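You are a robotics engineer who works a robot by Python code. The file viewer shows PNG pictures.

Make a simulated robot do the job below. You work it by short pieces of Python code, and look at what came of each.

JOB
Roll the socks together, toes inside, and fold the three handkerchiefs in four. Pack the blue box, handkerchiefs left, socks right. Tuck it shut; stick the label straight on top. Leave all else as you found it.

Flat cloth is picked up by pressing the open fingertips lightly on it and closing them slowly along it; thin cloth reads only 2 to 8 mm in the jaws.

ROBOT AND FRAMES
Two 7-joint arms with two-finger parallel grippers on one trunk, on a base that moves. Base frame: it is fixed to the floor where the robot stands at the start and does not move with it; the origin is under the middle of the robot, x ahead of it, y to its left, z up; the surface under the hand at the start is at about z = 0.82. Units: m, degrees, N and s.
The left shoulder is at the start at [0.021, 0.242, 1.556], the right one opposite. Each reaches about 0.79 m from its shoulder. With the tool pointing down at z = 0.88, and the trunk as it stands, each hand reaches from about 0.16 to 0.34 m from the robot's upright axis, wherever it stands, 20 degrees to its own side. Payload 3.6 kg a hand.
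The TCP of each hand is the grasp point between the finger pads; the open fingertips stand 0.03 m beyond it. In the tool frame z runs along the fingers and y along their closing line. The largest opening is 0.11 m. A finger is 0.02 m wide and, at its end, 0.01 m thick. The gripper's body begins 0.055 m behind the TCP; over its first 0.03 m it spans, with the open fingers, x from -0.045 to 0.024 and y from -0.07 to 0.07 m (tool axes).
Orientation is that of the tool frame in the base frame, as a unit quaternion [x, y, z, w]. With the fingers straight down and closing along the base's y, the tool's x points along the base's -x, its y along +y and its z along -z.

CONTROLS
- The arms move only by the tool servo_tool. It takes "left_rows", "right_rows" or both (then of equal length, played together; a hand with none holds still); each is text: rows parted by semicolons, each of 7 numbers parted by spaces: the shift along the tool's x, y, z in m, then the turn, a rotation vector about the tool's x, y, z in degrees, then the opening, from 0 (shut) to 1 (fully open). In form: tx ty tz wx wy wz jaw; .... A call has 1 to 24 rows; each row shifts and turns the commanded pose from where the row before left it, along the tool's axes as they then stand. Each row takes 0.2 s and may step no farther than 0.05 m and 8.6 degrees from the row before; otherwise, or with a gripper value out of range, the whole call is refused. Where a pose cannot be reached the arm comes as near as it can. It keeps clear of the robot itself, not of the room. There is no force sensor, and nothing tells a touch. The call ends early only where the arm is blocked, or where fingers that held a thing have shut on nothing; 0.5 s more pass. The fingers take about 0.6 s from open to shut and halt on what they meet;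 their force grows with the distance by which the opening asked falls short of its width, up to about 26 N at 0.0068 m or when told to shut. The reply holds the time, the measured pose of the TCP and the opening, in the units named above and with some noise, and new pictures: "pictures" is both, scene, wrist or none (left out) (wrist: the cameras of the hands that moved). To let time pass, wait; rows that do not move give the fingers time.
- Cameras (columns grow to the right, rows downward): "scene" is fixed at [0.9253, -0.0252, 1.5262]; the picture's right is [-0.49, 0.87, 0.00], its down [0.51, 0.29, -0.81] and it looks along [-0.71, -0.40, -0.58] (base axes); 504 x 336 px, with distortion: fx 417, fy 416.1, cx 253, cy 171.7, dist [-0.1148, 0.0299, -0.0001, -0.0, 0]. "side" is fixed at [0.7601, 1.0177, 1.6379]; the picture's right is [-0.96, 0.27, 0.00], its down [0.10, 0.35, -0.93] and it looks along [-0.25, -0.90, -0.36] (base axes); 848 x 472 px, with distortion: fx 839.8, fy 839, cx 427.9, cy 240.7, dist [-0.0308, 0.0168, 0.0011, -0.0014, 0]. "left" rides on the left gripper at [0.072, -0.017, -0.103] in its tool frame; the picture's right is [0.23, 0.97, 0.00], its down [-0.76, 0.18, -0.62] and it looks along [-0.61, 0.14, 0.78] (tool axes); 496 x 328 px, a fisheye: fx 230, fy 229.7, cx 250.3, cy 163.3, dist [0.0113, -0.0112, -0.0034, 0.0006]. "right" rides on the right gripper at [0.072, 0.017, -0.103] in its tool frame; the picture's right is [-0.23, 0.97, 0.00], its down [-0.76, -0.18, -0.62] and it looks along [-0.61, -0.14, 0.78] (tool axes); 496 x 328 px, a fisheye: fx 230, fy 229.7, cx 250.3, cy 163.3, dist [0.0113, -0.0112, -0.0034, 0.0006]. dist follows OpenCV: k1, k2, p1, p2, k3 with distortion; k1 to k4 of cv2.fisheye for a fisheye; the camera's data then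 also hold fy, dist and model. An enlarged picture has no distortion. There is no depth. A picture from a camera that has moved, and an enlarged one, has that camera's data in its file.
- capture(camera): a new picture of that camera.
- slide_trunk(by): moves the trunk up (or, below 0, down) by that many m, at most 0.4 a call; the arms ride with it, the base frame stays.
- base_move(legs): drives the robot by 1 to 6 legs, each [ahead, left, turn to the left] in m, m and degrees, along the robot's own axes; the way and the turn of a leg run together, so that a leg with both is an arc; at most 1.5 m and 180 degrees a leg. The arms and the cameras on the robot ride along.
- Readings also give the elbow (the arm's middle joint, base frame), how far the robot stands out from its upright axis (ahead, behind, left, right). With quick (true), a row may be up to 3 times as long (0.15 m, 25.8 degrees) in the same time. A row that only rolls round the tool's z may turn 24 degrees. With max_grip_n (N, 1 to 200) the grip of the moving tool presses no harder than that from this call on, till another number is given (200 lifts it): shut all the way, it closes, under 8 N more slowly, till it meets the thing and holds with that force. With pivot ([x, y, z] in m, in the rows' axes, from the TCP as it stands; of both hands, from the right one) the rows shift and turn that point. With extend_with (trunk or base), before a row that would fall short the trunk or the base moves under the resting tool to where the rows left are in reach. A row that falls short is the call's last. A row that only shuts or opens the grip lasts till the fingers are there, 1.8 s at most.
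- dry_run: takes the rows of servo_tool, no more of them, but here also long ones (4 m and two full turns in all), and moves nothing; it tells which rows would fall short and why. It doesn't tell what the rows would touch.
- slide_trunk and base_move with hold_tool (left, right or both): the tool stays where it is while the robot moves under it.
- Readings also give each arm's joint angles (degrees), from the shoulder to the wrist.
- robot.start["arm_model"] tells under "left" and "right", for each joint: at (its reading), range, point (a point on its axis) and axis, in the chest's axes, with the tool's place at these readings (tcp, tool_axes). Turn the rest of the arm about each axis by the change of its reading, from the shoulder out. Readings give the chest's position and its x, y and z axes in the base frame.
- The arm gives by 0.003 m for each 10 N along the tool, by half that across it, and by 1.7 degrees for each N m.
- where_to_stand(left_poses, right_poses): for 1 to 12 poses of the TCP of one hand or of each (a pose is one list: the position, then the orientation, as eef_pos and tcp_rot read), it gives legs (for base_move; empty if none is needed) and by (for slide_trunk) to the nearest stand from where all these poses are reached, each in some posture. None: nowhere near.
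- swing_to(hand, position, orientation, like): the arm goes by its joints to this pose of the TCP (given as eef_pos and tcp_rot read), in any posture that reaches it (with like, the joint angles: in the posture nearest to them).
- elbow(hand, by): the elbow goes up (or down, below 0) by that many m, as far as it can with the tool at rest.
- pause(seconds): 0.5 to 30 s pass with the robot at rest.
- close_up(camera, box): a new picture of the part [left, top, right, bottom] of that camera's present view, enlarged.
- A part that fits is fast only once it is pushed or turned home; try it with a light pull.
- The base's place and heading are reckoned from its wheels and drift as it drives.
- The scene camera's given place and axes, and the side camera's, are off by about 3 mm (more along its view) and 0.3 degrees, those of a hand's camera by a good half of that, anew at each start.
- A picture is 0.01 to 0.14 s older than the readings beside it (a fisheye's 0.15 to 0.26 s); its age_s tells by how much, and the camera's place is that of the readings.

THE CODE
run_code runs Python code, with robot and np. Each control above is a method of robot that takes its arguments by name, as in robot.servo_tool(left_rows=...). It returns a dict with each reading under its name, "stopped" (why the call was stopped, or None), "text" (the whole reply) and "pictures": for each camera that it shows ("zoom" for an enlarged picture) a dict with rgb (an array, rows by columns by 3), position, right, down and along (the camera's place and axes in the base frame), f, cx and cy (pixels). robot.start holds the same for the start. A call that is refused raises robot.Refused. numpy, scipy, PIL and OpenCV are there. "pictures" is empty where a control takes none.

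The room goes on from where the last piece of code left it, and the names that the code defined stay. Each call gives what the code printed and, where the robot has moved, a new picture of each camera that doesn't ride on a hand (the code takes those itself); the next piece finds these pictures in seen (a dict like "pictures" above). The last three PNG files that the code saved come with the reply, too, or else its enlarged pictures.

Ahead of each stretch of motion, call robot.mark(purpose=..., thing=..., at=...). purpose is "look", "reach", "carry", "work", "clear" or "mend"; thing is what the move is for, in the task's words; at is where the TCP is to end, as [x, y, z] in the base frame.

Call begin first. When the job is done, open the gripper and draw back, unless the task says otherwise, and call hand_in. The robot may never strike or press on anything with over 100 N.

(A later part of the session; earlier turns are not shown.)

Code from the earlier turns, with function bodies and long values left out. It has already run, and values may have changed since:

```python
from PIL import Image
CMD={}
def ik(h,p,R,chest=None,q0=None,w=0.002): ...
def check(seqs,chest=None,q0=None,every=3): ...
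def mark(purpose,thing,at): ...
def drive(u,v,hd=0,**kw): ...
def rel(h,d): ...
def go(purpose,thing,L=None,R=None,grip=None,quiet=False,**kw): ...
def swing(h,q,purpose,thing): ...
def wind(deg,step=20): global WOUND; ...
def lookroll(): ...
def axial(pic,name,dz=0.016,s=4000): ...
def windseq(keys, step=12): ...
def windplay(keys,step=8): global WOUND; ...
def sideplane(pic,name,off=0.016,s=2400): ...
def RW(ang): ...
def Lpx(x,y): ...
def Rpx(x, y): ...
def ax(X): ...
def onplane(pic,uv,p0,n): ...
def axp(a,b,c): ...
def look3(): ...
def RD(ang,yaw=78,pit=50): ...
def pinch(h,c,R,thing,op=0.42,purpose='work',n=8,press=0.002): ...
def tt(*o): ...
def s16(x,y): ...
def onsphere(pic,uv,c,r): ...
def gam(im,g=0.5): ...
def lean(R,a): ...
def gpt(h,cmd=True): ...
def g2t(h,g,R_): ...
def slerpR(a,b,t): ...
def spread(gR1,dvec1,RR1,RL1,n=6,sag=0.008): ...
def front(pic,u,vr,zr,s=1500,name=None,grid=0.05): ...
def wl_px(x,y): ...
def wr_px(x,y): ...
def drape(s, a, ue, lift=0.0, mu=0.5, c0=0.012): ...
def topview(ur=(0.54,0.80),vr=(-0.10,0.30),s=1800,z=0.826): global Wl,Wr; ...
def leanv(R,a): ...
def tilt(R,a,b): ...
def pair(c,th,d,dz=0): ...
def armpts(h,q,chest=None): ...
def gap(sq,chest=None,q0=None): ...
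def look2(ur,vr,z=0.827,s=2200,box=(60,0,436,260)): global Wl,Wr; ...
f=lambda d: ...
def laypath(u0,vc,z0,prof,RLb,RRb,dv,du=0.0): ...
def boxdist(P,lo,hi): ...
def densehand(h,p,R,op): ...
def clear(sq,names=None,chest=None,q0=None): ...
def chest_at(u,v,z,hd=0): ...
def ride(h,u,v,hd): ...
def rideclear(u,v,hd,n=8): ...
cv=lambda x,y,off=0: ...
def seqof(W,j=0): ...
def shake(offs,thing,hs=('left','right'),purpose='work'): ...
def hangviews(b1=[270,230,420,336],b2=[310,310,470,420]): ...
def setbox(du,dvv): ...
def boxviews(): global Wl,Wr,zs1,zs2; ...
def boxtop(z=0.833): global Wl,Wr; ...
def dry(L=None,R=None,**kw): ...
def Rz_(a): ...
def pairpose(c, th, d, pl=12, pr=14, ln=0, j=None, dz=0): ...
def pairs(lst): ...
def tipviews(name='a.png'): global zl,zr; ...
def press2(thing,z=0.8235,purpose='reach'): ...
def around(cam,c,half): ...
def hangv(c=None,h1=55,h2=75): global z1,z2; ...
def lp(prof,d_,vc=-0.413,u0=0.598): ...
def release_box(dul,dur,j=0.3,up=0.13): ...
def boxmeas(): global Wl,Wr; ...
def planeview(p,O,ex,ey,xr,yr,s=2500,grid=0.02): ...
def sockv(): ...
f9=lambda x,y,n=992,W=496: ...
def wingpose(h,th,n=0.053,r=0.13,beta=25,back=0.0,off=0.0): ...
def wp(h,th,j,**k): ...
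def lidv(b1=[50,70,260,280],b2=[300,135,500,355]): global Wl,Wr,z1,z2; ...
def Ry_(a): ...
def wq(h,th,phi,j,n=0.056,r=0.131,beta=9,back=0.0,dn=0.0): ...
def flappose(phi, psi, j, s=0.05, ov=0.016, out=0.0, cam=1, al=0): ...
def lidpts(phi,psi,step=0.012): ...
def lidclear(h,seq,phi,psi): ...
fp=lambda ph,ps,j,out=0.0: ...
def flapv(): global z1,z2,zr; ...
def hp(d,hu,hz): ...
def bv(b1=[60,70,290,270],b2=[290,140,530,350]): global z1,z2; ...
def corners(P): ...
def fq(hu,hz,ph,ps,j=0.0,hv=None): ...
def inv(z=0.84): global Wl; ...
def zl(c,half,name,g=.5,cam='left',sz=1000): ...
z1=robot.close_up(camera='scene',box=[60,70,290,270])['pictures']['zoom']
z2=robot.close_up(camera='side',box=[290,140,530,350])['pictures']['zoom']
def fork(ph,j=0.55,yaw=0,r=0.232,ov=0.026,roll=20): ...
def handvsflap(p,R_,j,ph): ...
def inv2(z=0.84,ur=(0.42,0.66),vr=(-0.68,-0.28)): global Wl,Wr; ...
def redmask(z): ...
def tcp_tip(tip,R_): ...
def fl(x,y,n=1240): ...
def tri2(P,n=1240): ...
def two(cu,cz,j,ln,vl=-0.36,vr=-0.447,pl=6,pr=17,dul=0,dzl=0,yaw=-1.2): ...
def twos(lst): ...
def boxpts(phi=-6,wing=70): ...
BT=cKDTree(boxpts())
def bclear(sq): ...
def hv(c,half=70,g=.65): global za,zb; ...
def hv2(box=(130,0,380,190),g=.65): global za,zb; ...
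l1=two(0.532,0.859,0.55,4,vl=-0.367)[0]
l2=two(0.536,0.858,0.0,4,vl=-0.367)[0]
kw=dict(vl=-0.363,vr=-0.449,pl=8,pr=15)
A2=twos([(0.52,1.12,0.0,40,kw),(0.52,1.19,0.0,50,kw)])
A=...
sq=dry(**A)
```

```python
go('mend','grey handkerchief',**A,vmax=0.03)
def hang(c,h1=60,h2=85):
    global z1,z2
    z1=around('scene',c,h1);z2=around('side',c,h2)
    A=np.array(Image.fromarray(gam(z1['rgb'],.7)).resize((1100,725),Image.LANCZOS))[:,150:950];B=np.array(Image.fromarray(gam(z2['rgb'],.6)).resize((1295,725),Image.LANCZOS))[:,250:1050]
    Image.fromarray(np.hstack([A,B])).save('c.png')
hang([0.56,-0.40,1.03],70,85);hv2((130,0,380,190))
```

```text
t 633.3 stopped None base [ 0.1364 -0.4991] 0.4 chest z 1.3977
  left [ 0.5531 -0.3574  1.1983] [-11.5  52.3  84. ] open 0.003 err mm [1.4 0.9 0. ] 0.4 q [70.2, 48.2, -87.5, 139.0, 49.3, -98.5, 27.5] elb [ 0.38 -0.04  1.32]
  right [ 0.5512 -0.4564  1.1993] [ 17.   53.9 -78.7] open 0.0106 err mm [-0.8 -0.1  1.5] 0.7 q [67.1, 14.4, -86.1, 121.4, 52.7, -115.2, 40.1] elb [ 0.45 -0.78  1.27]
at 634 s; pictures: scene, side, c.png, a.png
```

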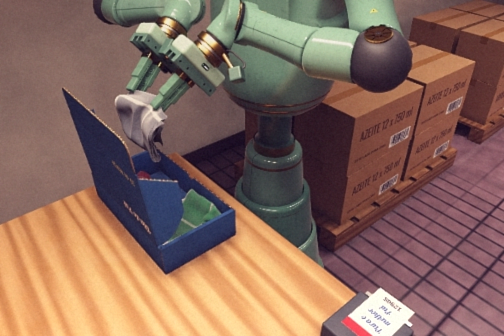

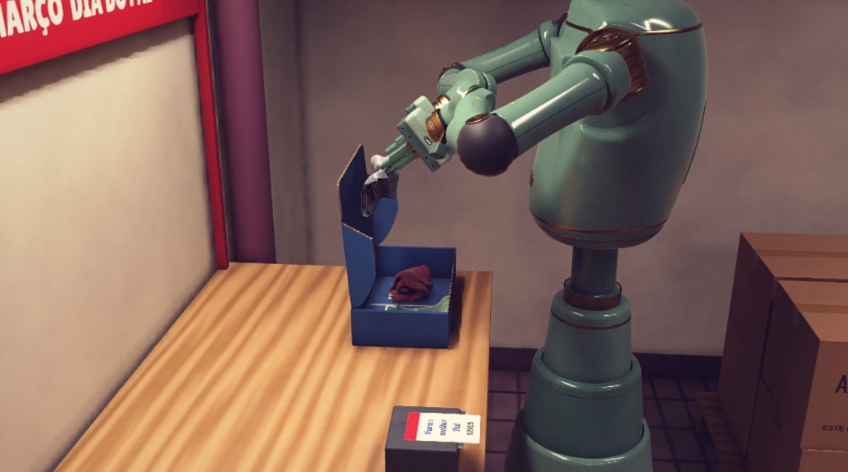

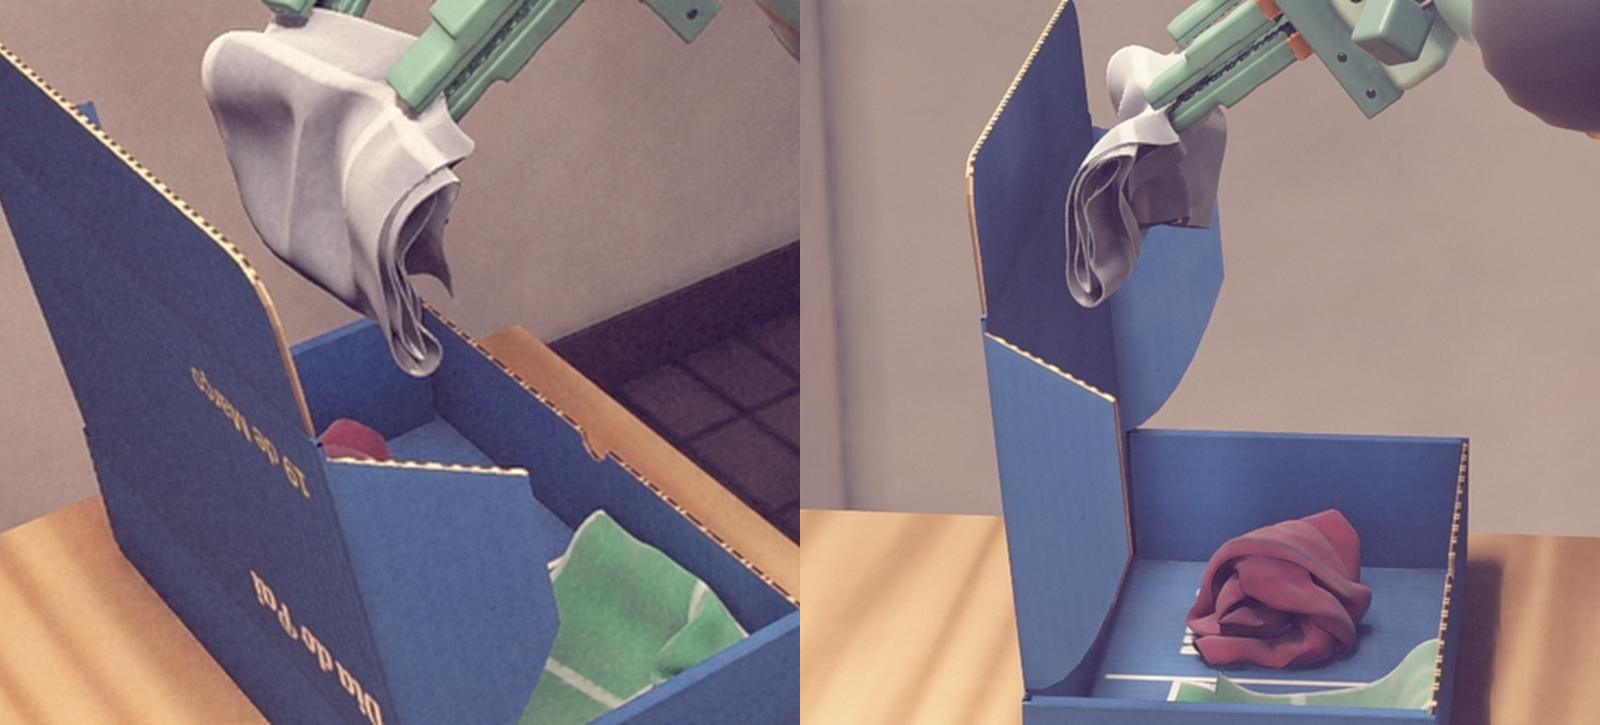

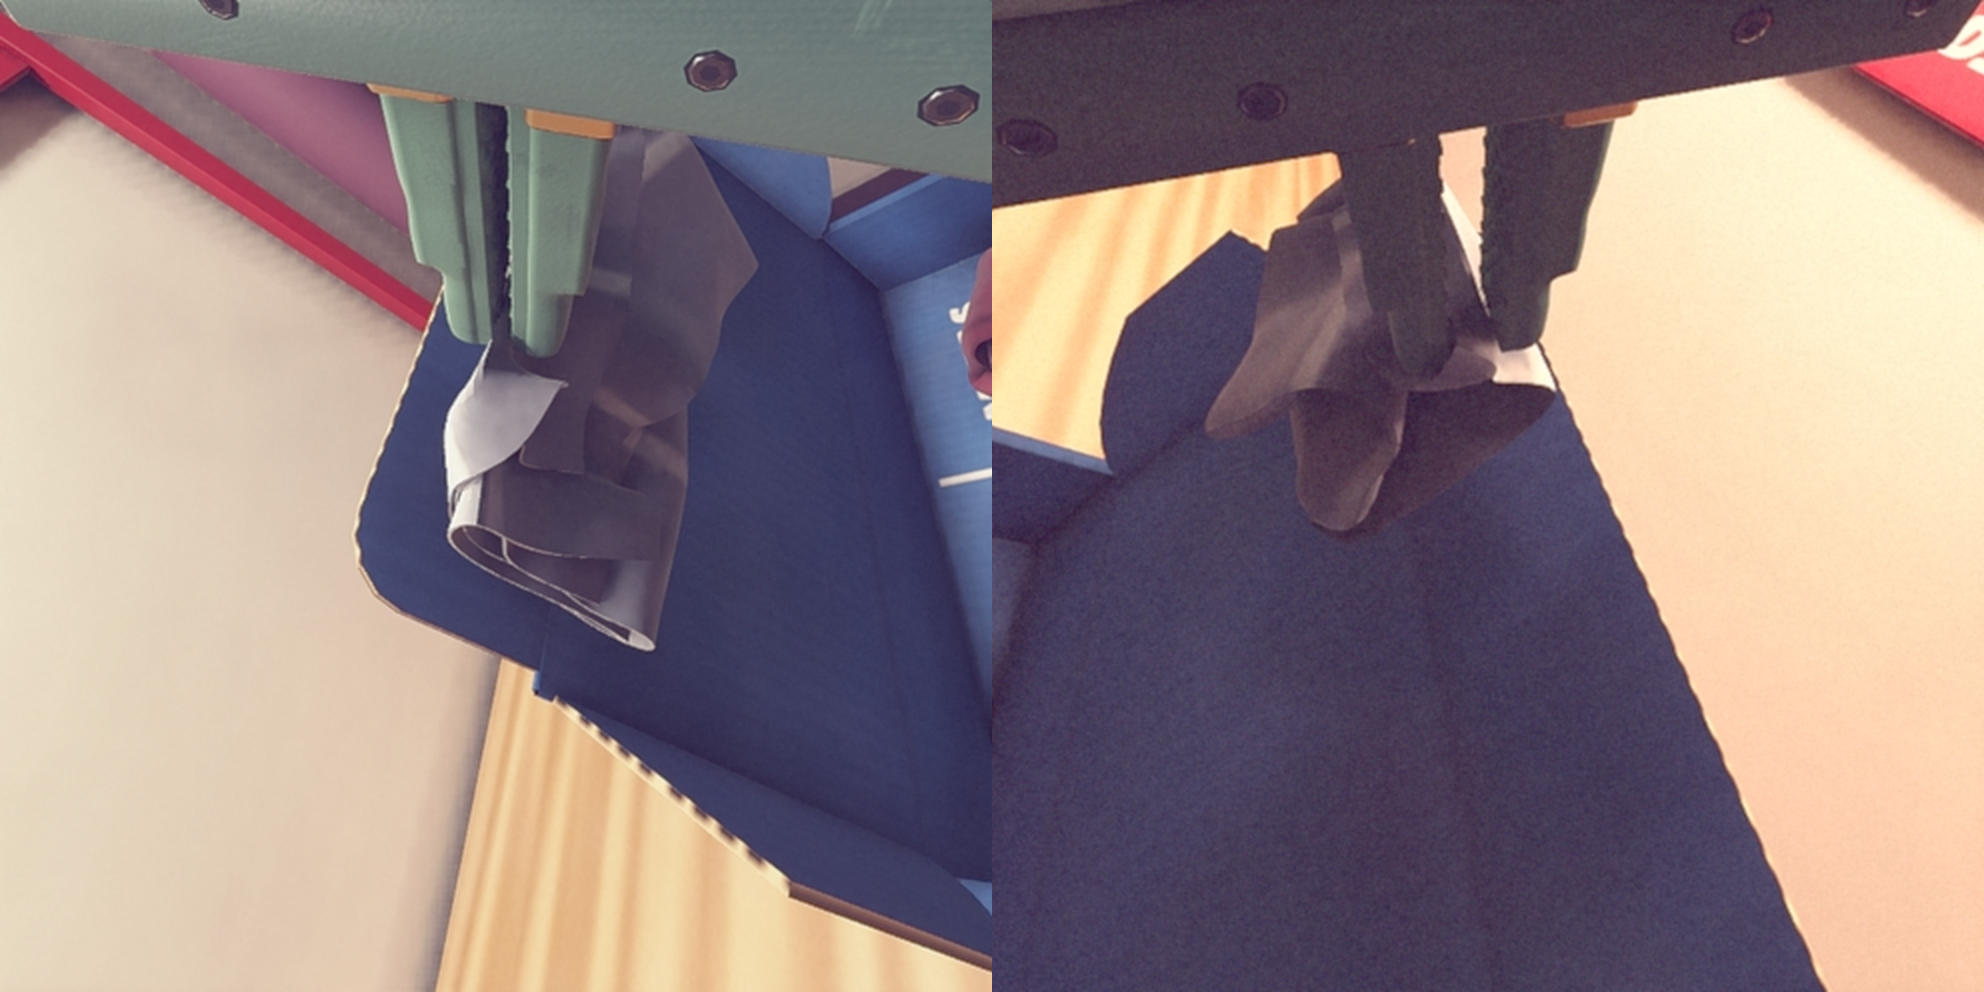

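```python
mark('mend','grey handkerchief',CMD['left'][0]+[-0.026,0.23,0]);drive(0.11,-0.27,0)
kw2=dict(vl=-0.097,vr=-0.183,pl=8,pr=15,yaw=0)
A=twos([(0.585,1.05,0.0,40,kw2),(0.60,0.945,0.0,30,kw2),(0.625,0.905,0.0,22,kw2),(0.67,0.868,0.0,18,kw2),(0.705,0.842,0.0,15,kw2)])
sq=dry(**A);gap(sq);bclear(sq);check(sq,every=4)
hang([0.55,-0.17,1.12],45,55)
```

```text
t 636.2 stopped None base [ 0.1105 -0.2669] 0.1 chest z 1.3978
  left [ 0.5263 -0.1321  1.1979] [-12.   52.6  83.9] open 0.003 err mm [0. 0. 0.] 0.0 q [69.9, 48.3, -87.6, 139.2, 48.6, -98.4, 27.7] elb [0.35 0.19 1.32]
  right [ 0.525  -0.2313  1.1988] [ 16.9  53.9 -78.5] open 0.0106 err mm [0. 0. 0.] 0.0 q [67.1, 14.4, -86.1, 121.3, 52.6, -115.0, 39.9] elb [ 0.42 -0.56  1.27]
left hand would fall short: row 11 (row 11: the arm is stretched; short by 0.012 m and 1.0 degrees; the last pose is in reach with the trunk moved by -0.1 m; with extend_with the robot looks for a place from which the rows are in reach)
right hand would fall short: row 9, 10, 11 (row 9: the arm is stretched; short by 0.013 m and 1.0 degrees; the last pose is in reach with the trunk moved by -0.25 m; with extend_with the robot looks for a place from which the rows are in reach)
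gaps arm-arm, arm-hand, hand-hand [0.05  0.052 0.03 ] [ 4  4 11]
left [0.19  0.186 0.182 0.183 0.182 0.168 0.163 0.161 0.161 0.165 0.174 0.178]
right [0.134 0.122 0.105 0.098 0.09  0.061 0.044 0.023 0.006 0.004 0.003 0.004]
left 0 [ 0.526 -0.132  1.198] [ 70.  48. -88. 139.  48. -98.  28.] 0.0 [0.35 0.19 1.31]
left 4 [ 0.566 -0.093  1.072] [ 63.  49. -93. 118.  42. -72.  14.] 0.0001 [0.34 0.19 1.29]
left 8 [ 0.618 -0.093  0.929] [  62.   32. -101.   77.   63.  -49.  -14.] 0.0001 [0.38 0.11 1.26]
left 11 [ 0.697 -0.093  0.871] [ 57.   2. -89.  11. 101. -45. -73.] 0.0121 [ 0.4  -0.05  1.22]
left worst 0.0121
right 0 [ 0.525 -0.231  1.199] [  67.   14.  -86.  121.   53. -115.   40.] 0.0 [ 0.42 -0.56  1.27]
right 4 [ 0.566 -0.191  1.073] [ 63.   8. -93.  95.  45. -84.  26.] 0.0001 [ 0.41 -0.53  1.25]
right 8 [ 0.618 -0.191  0.928] [ 58.  -6. -96.  46.  64. -50. -12.] 0.0001 [ 0.39 -0.45  1.23]
right 11 [ 0.697 -0.191  0.87 ] [ 54. -20. -94.   7.  90. -36. -54.] 0.0669 [ 0.37 -0.4   1.22]
right worst 0.0669
at 636 s; pictures: scene, side, c.png
```

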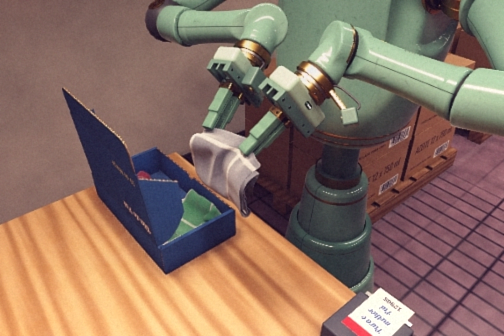

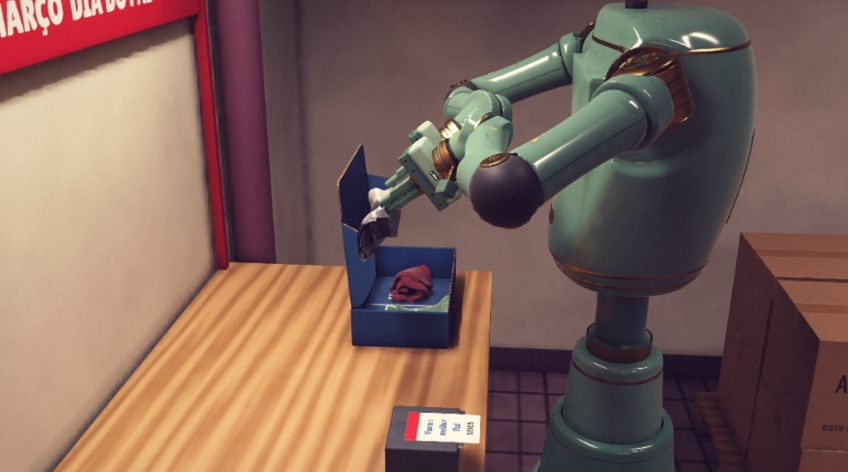

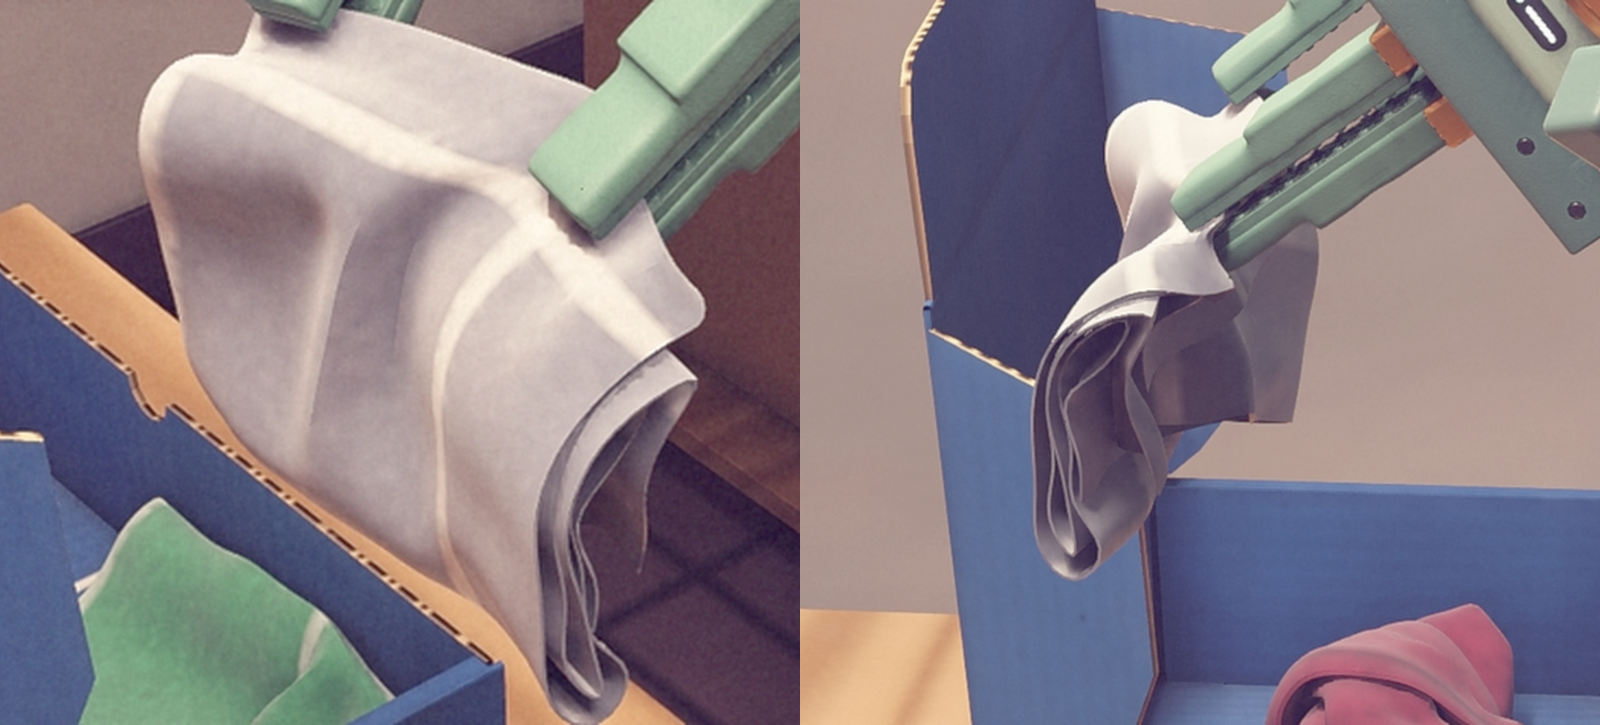

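```python
for bv_,cz in[(-0.10,1.397),(-0.13,1.397),(-0.16,1.397)]:
    ch=chest_at(0.135,bv_,0,cz) if True else None
    k=dict(vl=-0.04,vr=-0.126,pl=8,pr=15,yaw=0);out=[]
    for a in[(0.70,0.84,0,22,k),(0.605,0.826,0.4,0,k),(0.43,0.826,0.4,0,k),(0.57,0.835,0,10,k),(0.57,1.13,0,45,k),(0.46,0.98,0,15,k)]:
        l,r=two(*a[:4],**a[4]);ql,el_,_=ik('left',l[0],l[1],ch,[55,28,-98,83,75,-65,-9]);qr,er,_=ik('right',r[0],r[1],ch,[51,10,-89,76,66,-66,0]);out.append((round(el_,3),int(ql[3]),round(er,3),int(qr[3])))
    print(bv_,out)
```

```text
-0.1 [(np.float64(0.414), 4, np.float64(0.407), 10), (np.float64(0.428), 9, np.float64(0.421), 18), (np.float64(0.398), 9, np.float64(0.383), 5), (np.float64(0.412), 16, np.float64(0.4), 5), (np.float64(0.558), 5, np.float64(0.558), 5), (np.float64(0.487), 15, np.float64(0.475), 19)]
-0.13 [(np.float64(0.419), 6, np.float64(0.419), 7), (np.float64(0.428), 4, np.float64(0.43), 16), (np.float64(0.396), 9, np.float64(0.383), 4), (np.float64(0.411), 17, np.float64(0.399), 4), (np.float64(0.558), 6, np.float64(0.563), 8), (np.float64(0.486), 17, np.float64(0.479), 16)]
-0.16 [(np.float64(0.41), 4, np.float64(0.421), 5), (np.float64(0.429), 14, np.float64(0.423), 14), (np.float64(0.399), 7, np.float64(0.386), 19), (np.float64(0.402), 19, np.float64(0.402), 19), (np.float64(0.557), 7, np.float64(0.568), 6), (np.float64(0.479), 20, np.float64(0.482), 14)]
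at 636 s; pictures: none, as the robot has not moved
```

```python
for bv_,cz in[(-0.10,1.397),(-0.13,1.397),(-0.16,1.397)]:
    ch=chest_at(0.135,bv_,cz)
    k=dict(vl=-0.04,vr=-0.126,pl=8,pr=15,yaw=0);out=[]
    for a in[(0.70,0.84,0,25,k),(0.605,0.826,0.4,0,k),(0.43,0.826,0.4,0,k),(0.57,0.835,0,10,k),(0.57,1.13,0,45,k),(0.46,0.98,0,15,k)]:
        l,r=two(*a[:4],**a[4]);ql,el_,_=ik('left',l[0],l[1],ch,[55,28,-98,83,75,-65,-9]);qr,er,_=ik('right',r[0],r[1],ch,[51,10,-89,76,66,-66,0]);out.append((round(float(el_),3),int(ql[3]),round(float(er),3),int(qr[3])))
    print(bv_,out)
```

```text
-0.1 [(0.0, 34, 0.0, 25), (0.0, 39, 0.0, 34), (0.0, 89, 0.0, 87), (0.0, 68, 0.0, 65), (0.0, 128, 0.0, 126), (0.0, 120, 0.0, 118)]
-0.13 [(0.0, 40, 0.004, 11), (0.0, 44, 0.0, 23), (0.0, 92, 0.0, 83), (0.0, 71, 0.0, 61), (0.0, 131, 0.0, 122), (0.0, 122, 0.0, 114)]
-0.16 [(0.0, 43, 0.013, 11), (0.0, 47, 0.006, 11), (0.0, 94, 0.0, 79), (0.0, 74, 0.0, 56), (0.0, 133, 0.0, 118), (0.0, 125, 0.0, 110)]
at 636 s; pictures: none, as the robot has not moved
```

```python
mark('mend','grey handkerchief',CMD['left'][0]+[0.025,0.177,0]);drive(0.135,-0.09,0)
kw2=dict(vl=-0.04,vr=-0.126,pl=8,pr=15,yaw=0)
A=twos([(0.58,1.05,0.0,40,kw2),(0.59,0.935,0.0,28,kw2),(0.612,0.90,0.0,25,kw2),(0.652,0.868,0.0,25,kw2),(0.688,0.846,0.0,25,kw2)])
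sq=dry(**A);gap(sq);bclear(sq)
go('mend','grey handkerchief',**A,vmax=0.03)
hang([0.64,-0.08,0.86],45,55);hv2()
```

```text
t 638.2 stopped None base [ 0.1374 -0.0908] 0.0 chest z 1.3977
  left [0.5507 0.0442 1.1986] [-12.   52.6  83.9] open 0.003 err mm [0. 0. 0.] 0.0 q [69.9, 48.3, -87.6, 139.2, 48.6, -98.4, 27.7] elb [0.38 0.37 1.31]
  right [ 0.5491 -0.055   1.1991] [ 16.7  54.  -78.5] open 0.0106 err mm [0. 0. 0.] 0.0 q [67.1, 14.4, -86.1, 121.3, 52.6, -115.0, 40.0] elb [ 0.45 -0.38  1.27]
every row is in reach
gaps arm-arm, arm-hand, hand-hand [0.05  0.052 0.03 ] [4 4 4]
left [0.342 0.321 0.284 0.256 0.239 0.227 0.221 0.219 0.217 0.22  0.224 0.227]
right [0.222 0.204 0.169 0.137 0.105 0.08  0.064 0.053 0.038 0.027 0.031 0.034]
t 642.6 stopped None base [ 0.1373 -0.0911] 0.0 chest z 1.3984
  left [ 0.6751 -0.0346  0.8736] [-18.5  26.2  73.4] open 0.0034 err mm [-0.3  1.3  0.7] 0.2 q [54.4, 4.1, -96.5, 42.1, 59.1, -41.8, -20.2] elb [0.41 0.14 1.21]
  right [ 0.6756 -0.1329  0.8721] [ 32.3  28.7 -60.9] open 0.0107 err mm [-0.1  0.8 -0.2] 0.2 q [55.3, 3.8, -100.2, 39.7, 69.0, -32.1, -31.0] elb [ 0.41 -0.32  1.21]
at 643 s; pictures: scene, side, c.png, a.png
```

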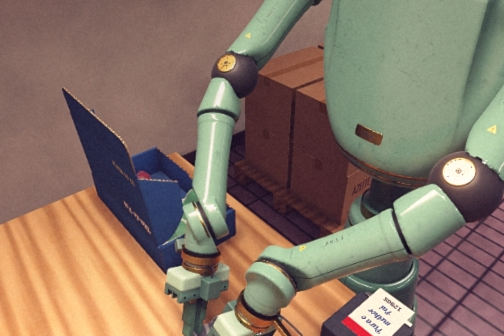

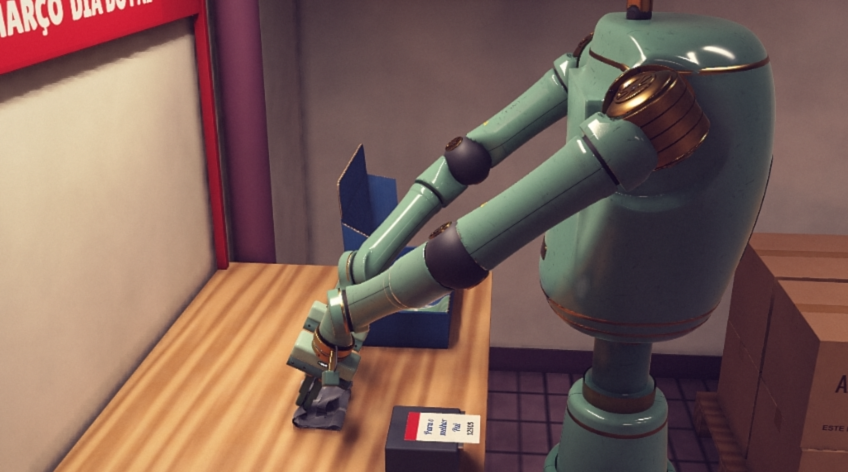

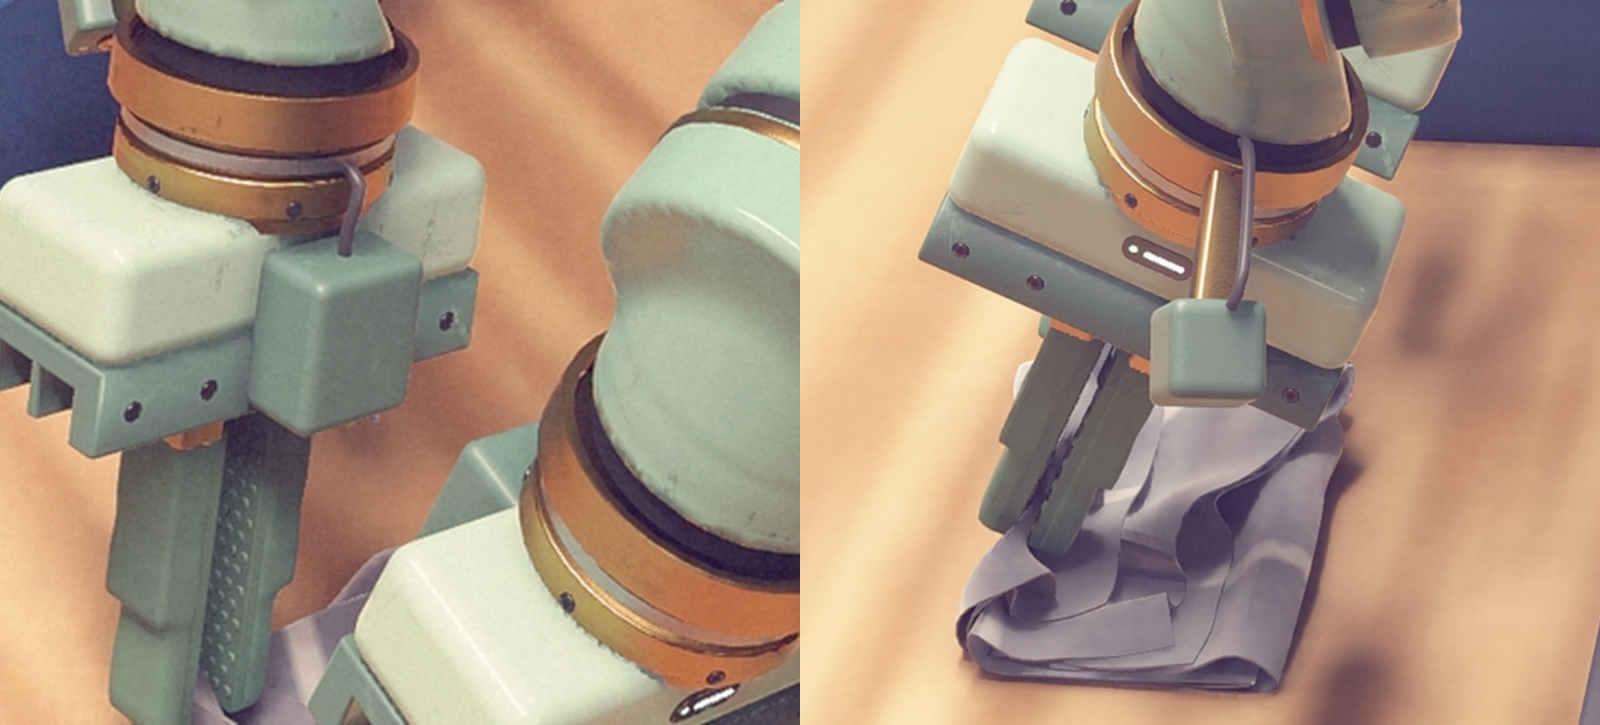

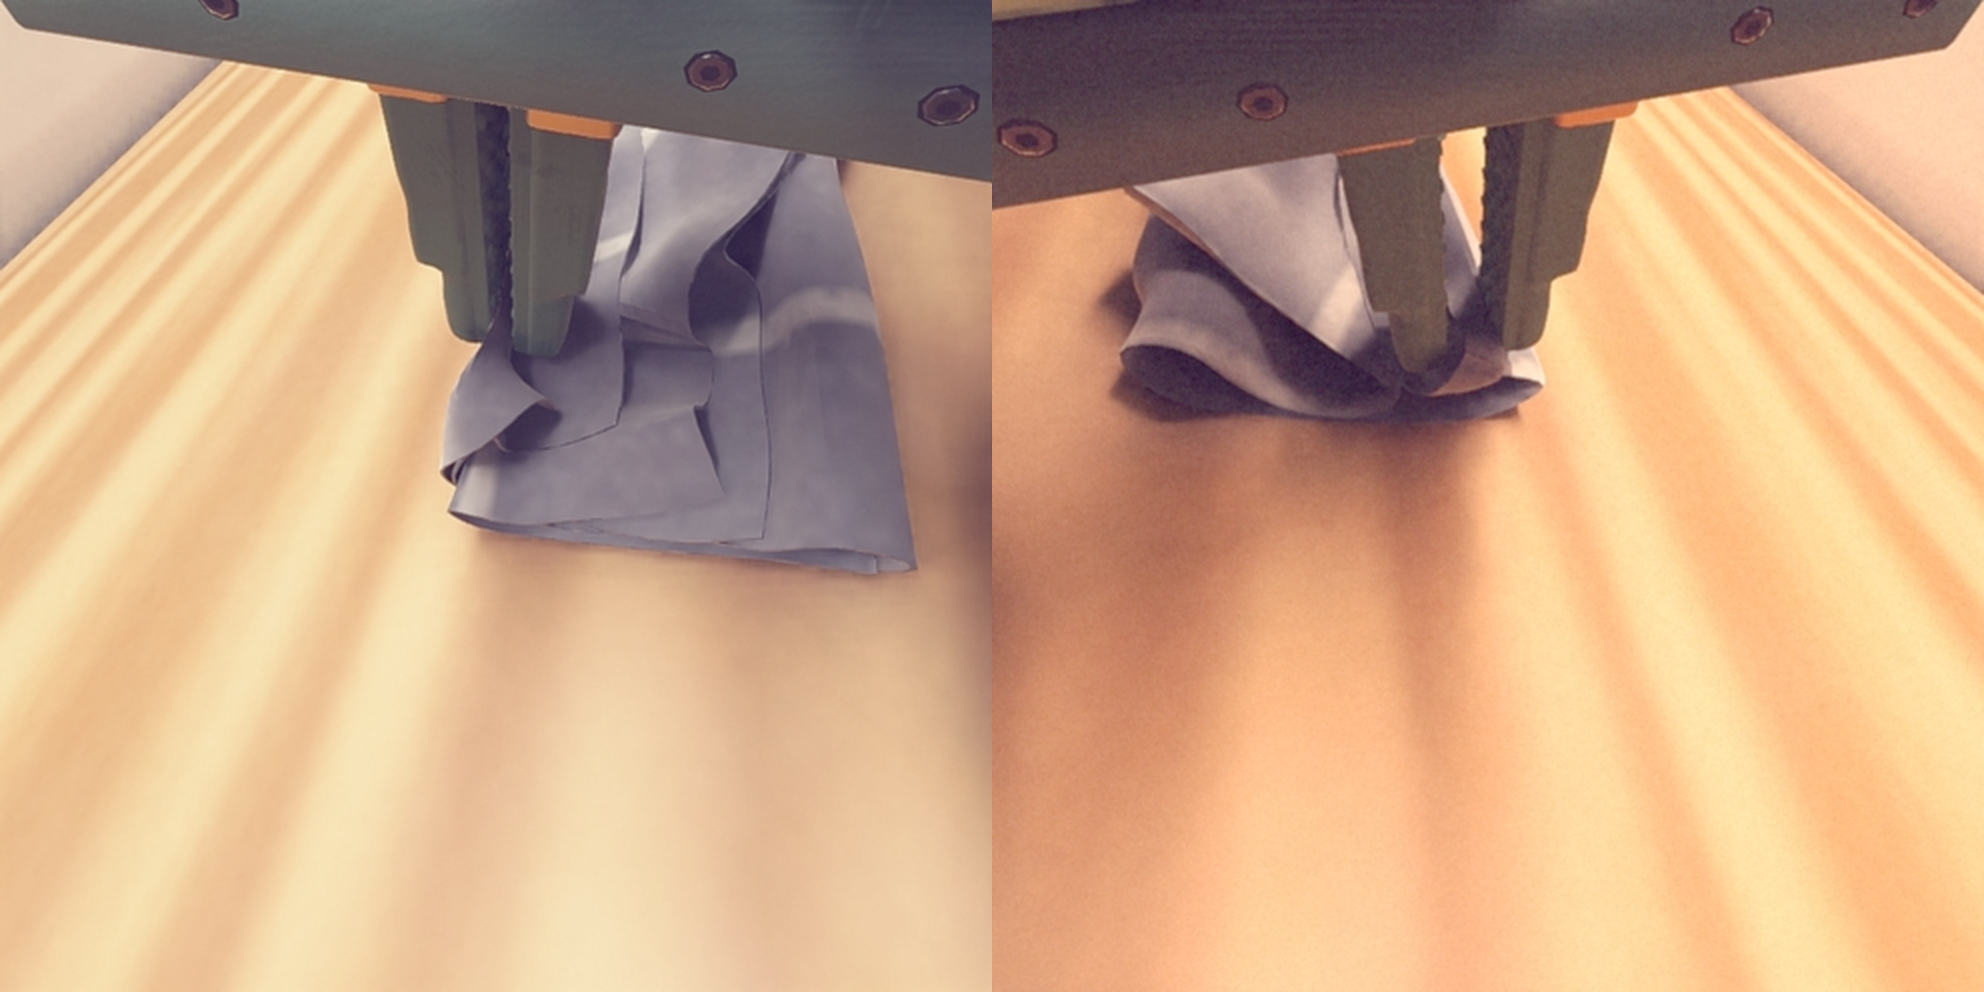

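```python
A=twos([(0.703,0.846,0.3,27,kw2),(0.725,0.848,0.3,32,kw2),(0.745,0.86,0.3,37,kw2),(0.74,0.90,0.4,37,kw2),(0.66,0.98,0.6,25,dict(kw2,vl=-0.03,vr=-0.13))])
sq=dry(**A,vmax=0.02);bclear(sq)
```

```text
every row is in reach
left [0.227 0.228 0.232 0.234 0.233 0.232 0.231 0.23  0.229 0.228 0.227 0.227 0.228]
right [0.034 0.036 0.041 0.046 0.046 0.045 0.043 0.04  0.036 0.031 0.025 0.029 0.03 ]
at 643 s; pictures: scene, side
```

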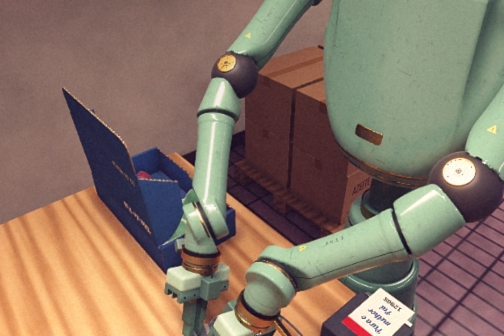

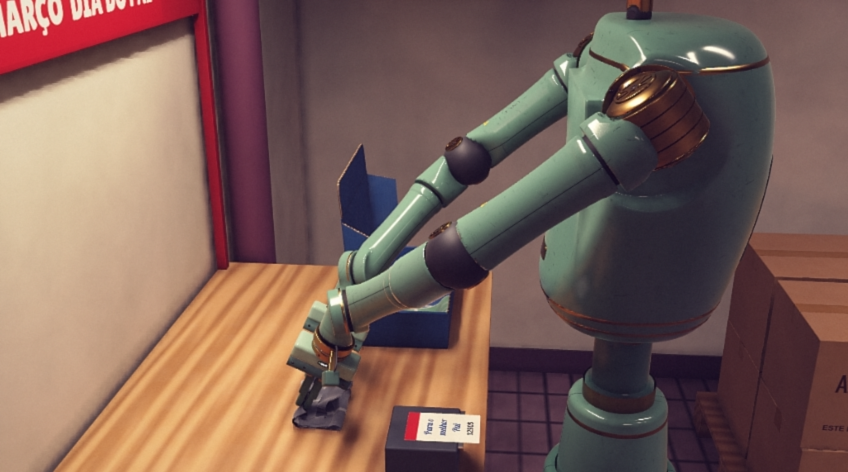

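```python
A=twos([(0.703,0.849,0.3,27,kw2),(0.725,0.852,0.3,32,kw2),(0.75,0.858,0.3,37,kw2),(0.745,0.90,0.4,37,kw2),(0.65,0.98,0.7,22,dict(kw2,vl=-0.02,vr=-0.12))])
go('mend','grey handkerchief',**A,vmax=0.022)
look2((0.56,0.80),(-0.2,0.04),z=0.83,s=3000);hang([0.66,-0.08,0.84],40,45)
```

```text
NOT MOVED. DRY: left hand would fall short: row 3 (row 3: the arm is stretched; short by 0.005 m and 1.0 degrees; another posture of the arm reaches the last pose; with extend_with the robot looks for a place from which the rows are in reach)
right hand would fall short: row 3 (row 3: the arm is stretched; short by 0.009 m and 2.0 degrees; another posture of the arm reaches the last pose; with extend_with the robot looks for a place from which the rows are in reach)
Traceback (most recent call last):
  File "code317", line 2, in <module>
    go('mend','grey handkerchief',**A,vmax=0.022)
    ~~^^^^^^^^^^^^^^^^^^^^^^^^^^^^^^^^^^^^^^^^^^^
  File "code27", line 25, in go
    print('NOT MOVED. DRY:',d['text']);raise RuntimeError('out of reach')
                                       ^^^^^^^^^^^^^^^^^^^^^^^^^^^^^^^^^^
RuntimeError: out of reach
at 643 s; pictures: scene, side
```

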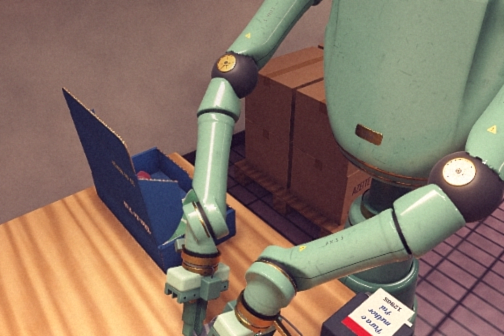

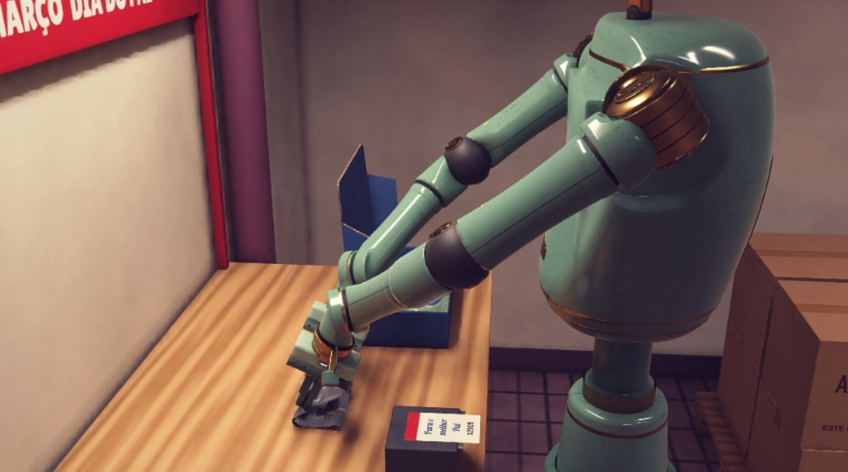

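```python
A=twos([(0.703,0.849,0.3,28,kw2),(0.722,0.852,0.3,34,kw2),(0.742,0.86,0.3,40,kw2),(0.738,0.90,0.4,38,kw2),(0.65,0.98,0.7,22,dict(kw2,vl=-0.02,vr=-0.12))])
go('mend','grey handkerchief',**A,vmax=0.022)
look2((0.56,0.80),(-0.2,0.04),z=0.83,s=3000);hang([0.66,-0.08,0.84],40,45)
```

```text
t 645.3 stopped None base [ 0.1374 -0.0911] 0.0 chest z 1.397
  left [ 0.6395 -0.0147  1.0071] [-20.6  23.4  70.9] open 0.0769 err mm [ 0.6  1.2 -0.4] 0.1 q [67.7, 23.9, -96.1, 86.0, 67.7, -68.4, 2.1] elb [0.43 0.25 1.27]
  right [ 0.64   -0.1269  1.0063] [ 35.4  26.6 -57.1] open 0.0768 err mm [ 0.8  0.9 -0.6] 0.4 q [69.3, 20.5, -99.2, 83.1, 68.0, -58.2, -0.6] elb [ 0.44 -0.41  1.28]
at 645 s; pictures: scene, side, b.png, a.png, c.png
```

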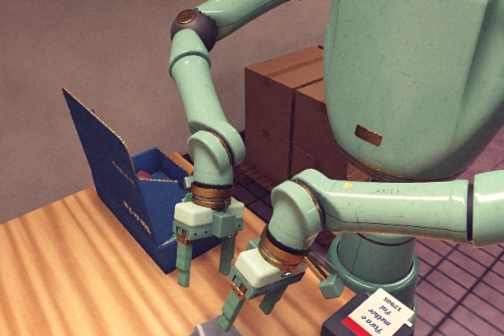

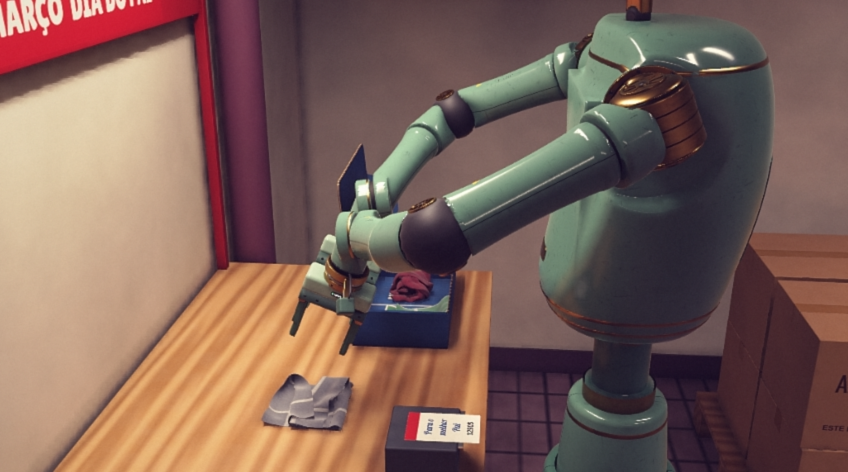

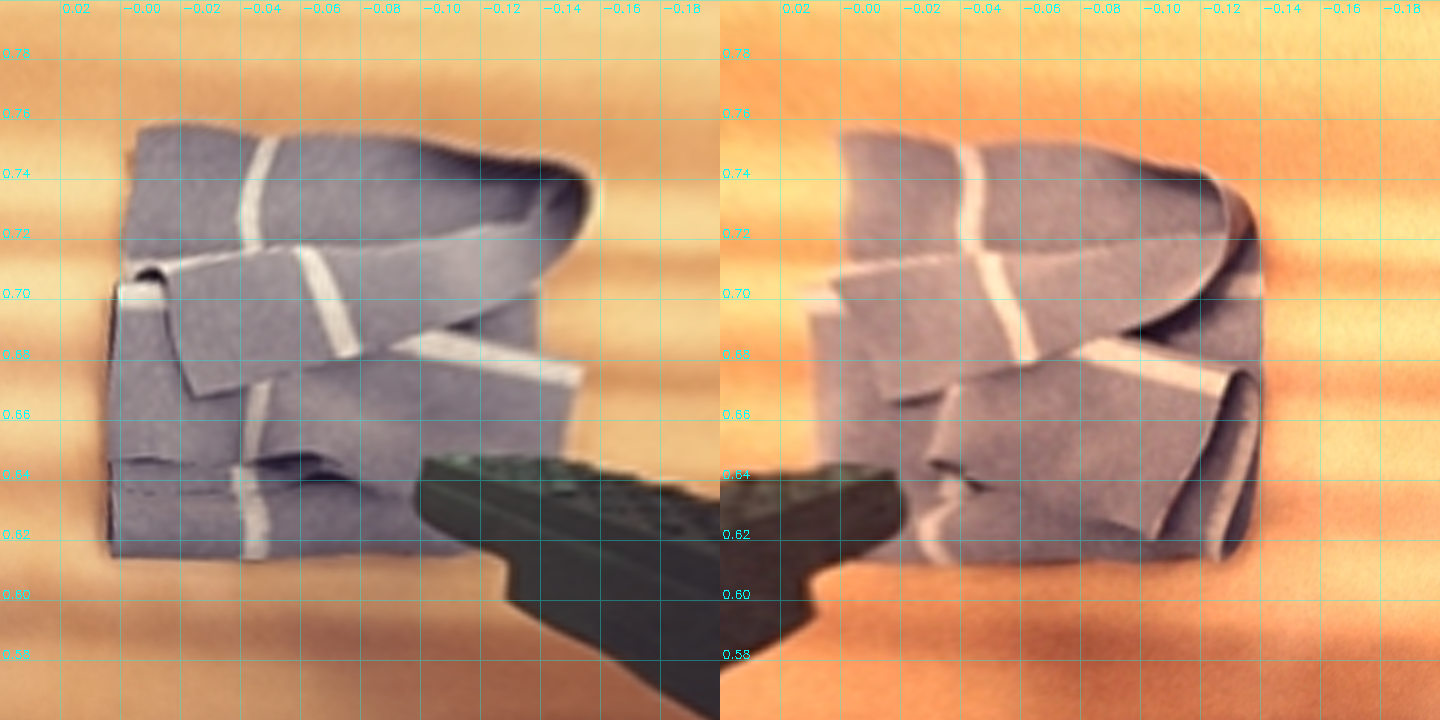

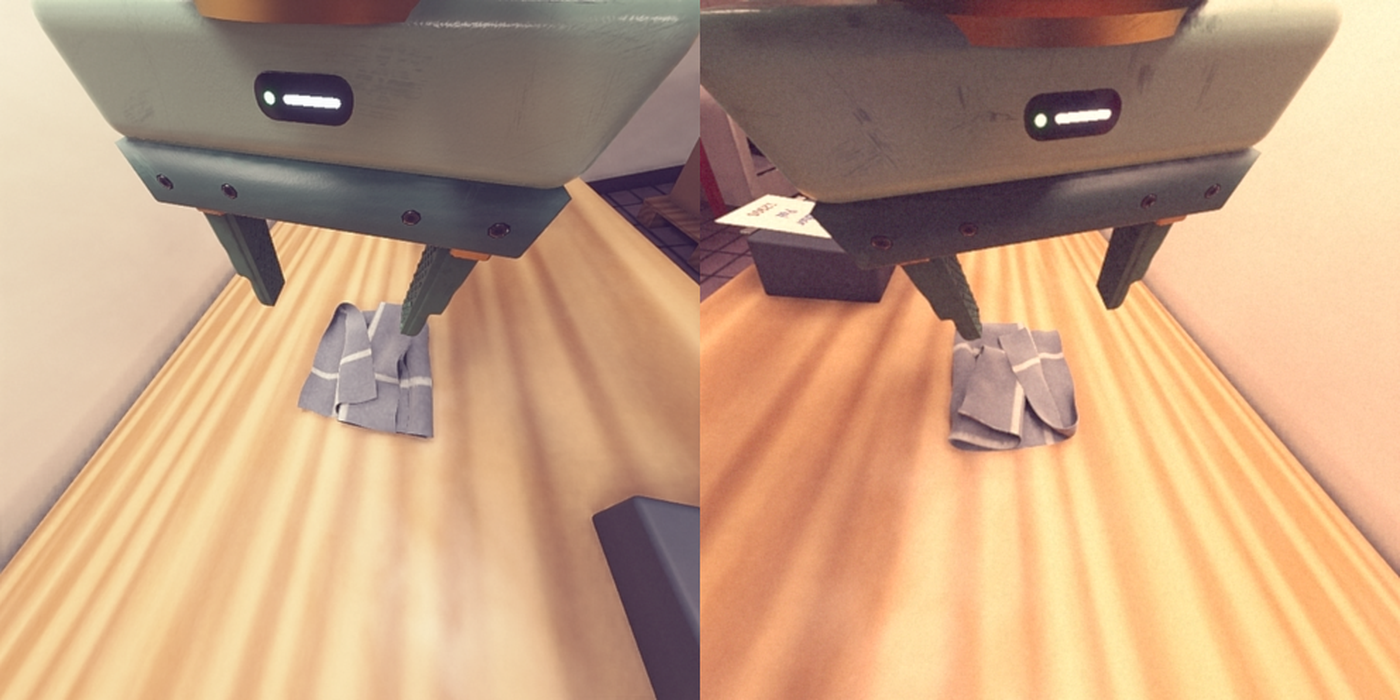

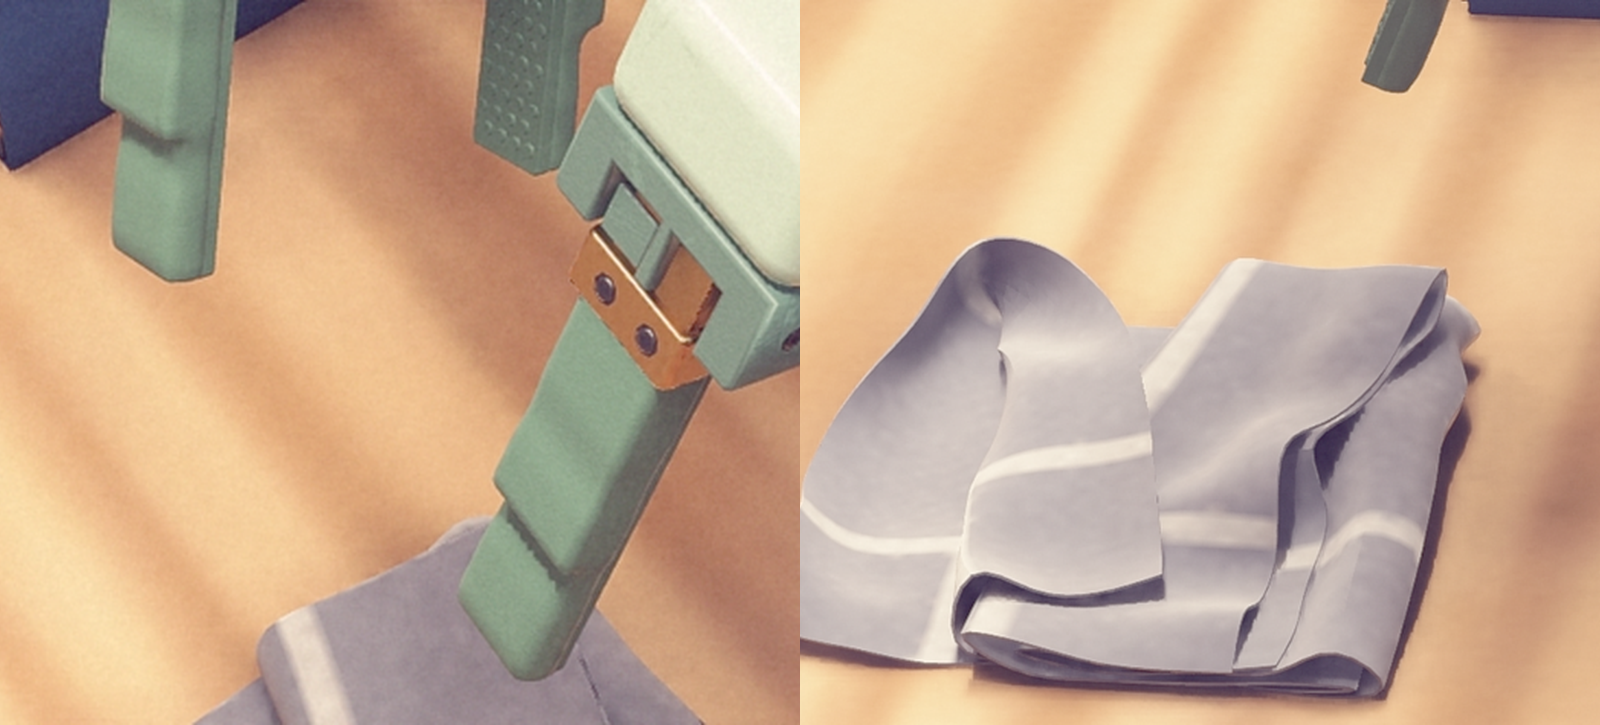

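```python
kw3=dict(vl=-0.075,vr=-0.195,pl=10,pr=14,yaw=0)
A=twos([(0.485,0.975,0.8,2,kw3)])
go('mend','green handkerchief',**A,quiet=True)
# check the ride past the wing
for dv in np.linspace(0,-0.27,10): print([round(float(BT.query(densehand(h,CMD[h][0]+[0,dv,0],CMD[h][1],0.088))[0].min()),3) for h in('left','right')],end=' ')
mark('mend','green handkerchief',CMD['left'][0]+[0,-0.27,0]);drive(0.135,-0.36,0)
inv2(0.835,(0.43,0.65),(-0.52,-0.29))
```

```text
[0.206, 0.063] [0.179, 0.043] [0.152, 0.038] [0.124, 0.04] [0.096, 0.043] [0.069, 0.061] [0.047, 0.076] [0.039, 0.076] [0.039, 0.075] [0.04, 0.075] t 649.2 stopped None base [ 0.1355 -0.361 ] 0.0 chest z 1.398
  left [ 0.4826 -0.3405  1.0038] [-79.1  10.5  10.9] open 0.0867 err mm [0. 0. 0.] 0.0 q [66.4, 21.9, -99.9, 102.9, 83.7, -79.5, 19.0] elb [ 0.43 -0.03  1.27]
  right [ 0.4819 -0.4733  1.0043] [82.3 13.8 -7.9] open 0.0871 err mm [0. 0. 0.] 0.0 q [69.0, 38.9, -103.7, 111.4, 81.7, -67.9, 7.3] elb [ 0.4  -0.78  1.29]
at 649 s; pictures: scene, side, c.png, b.png
```

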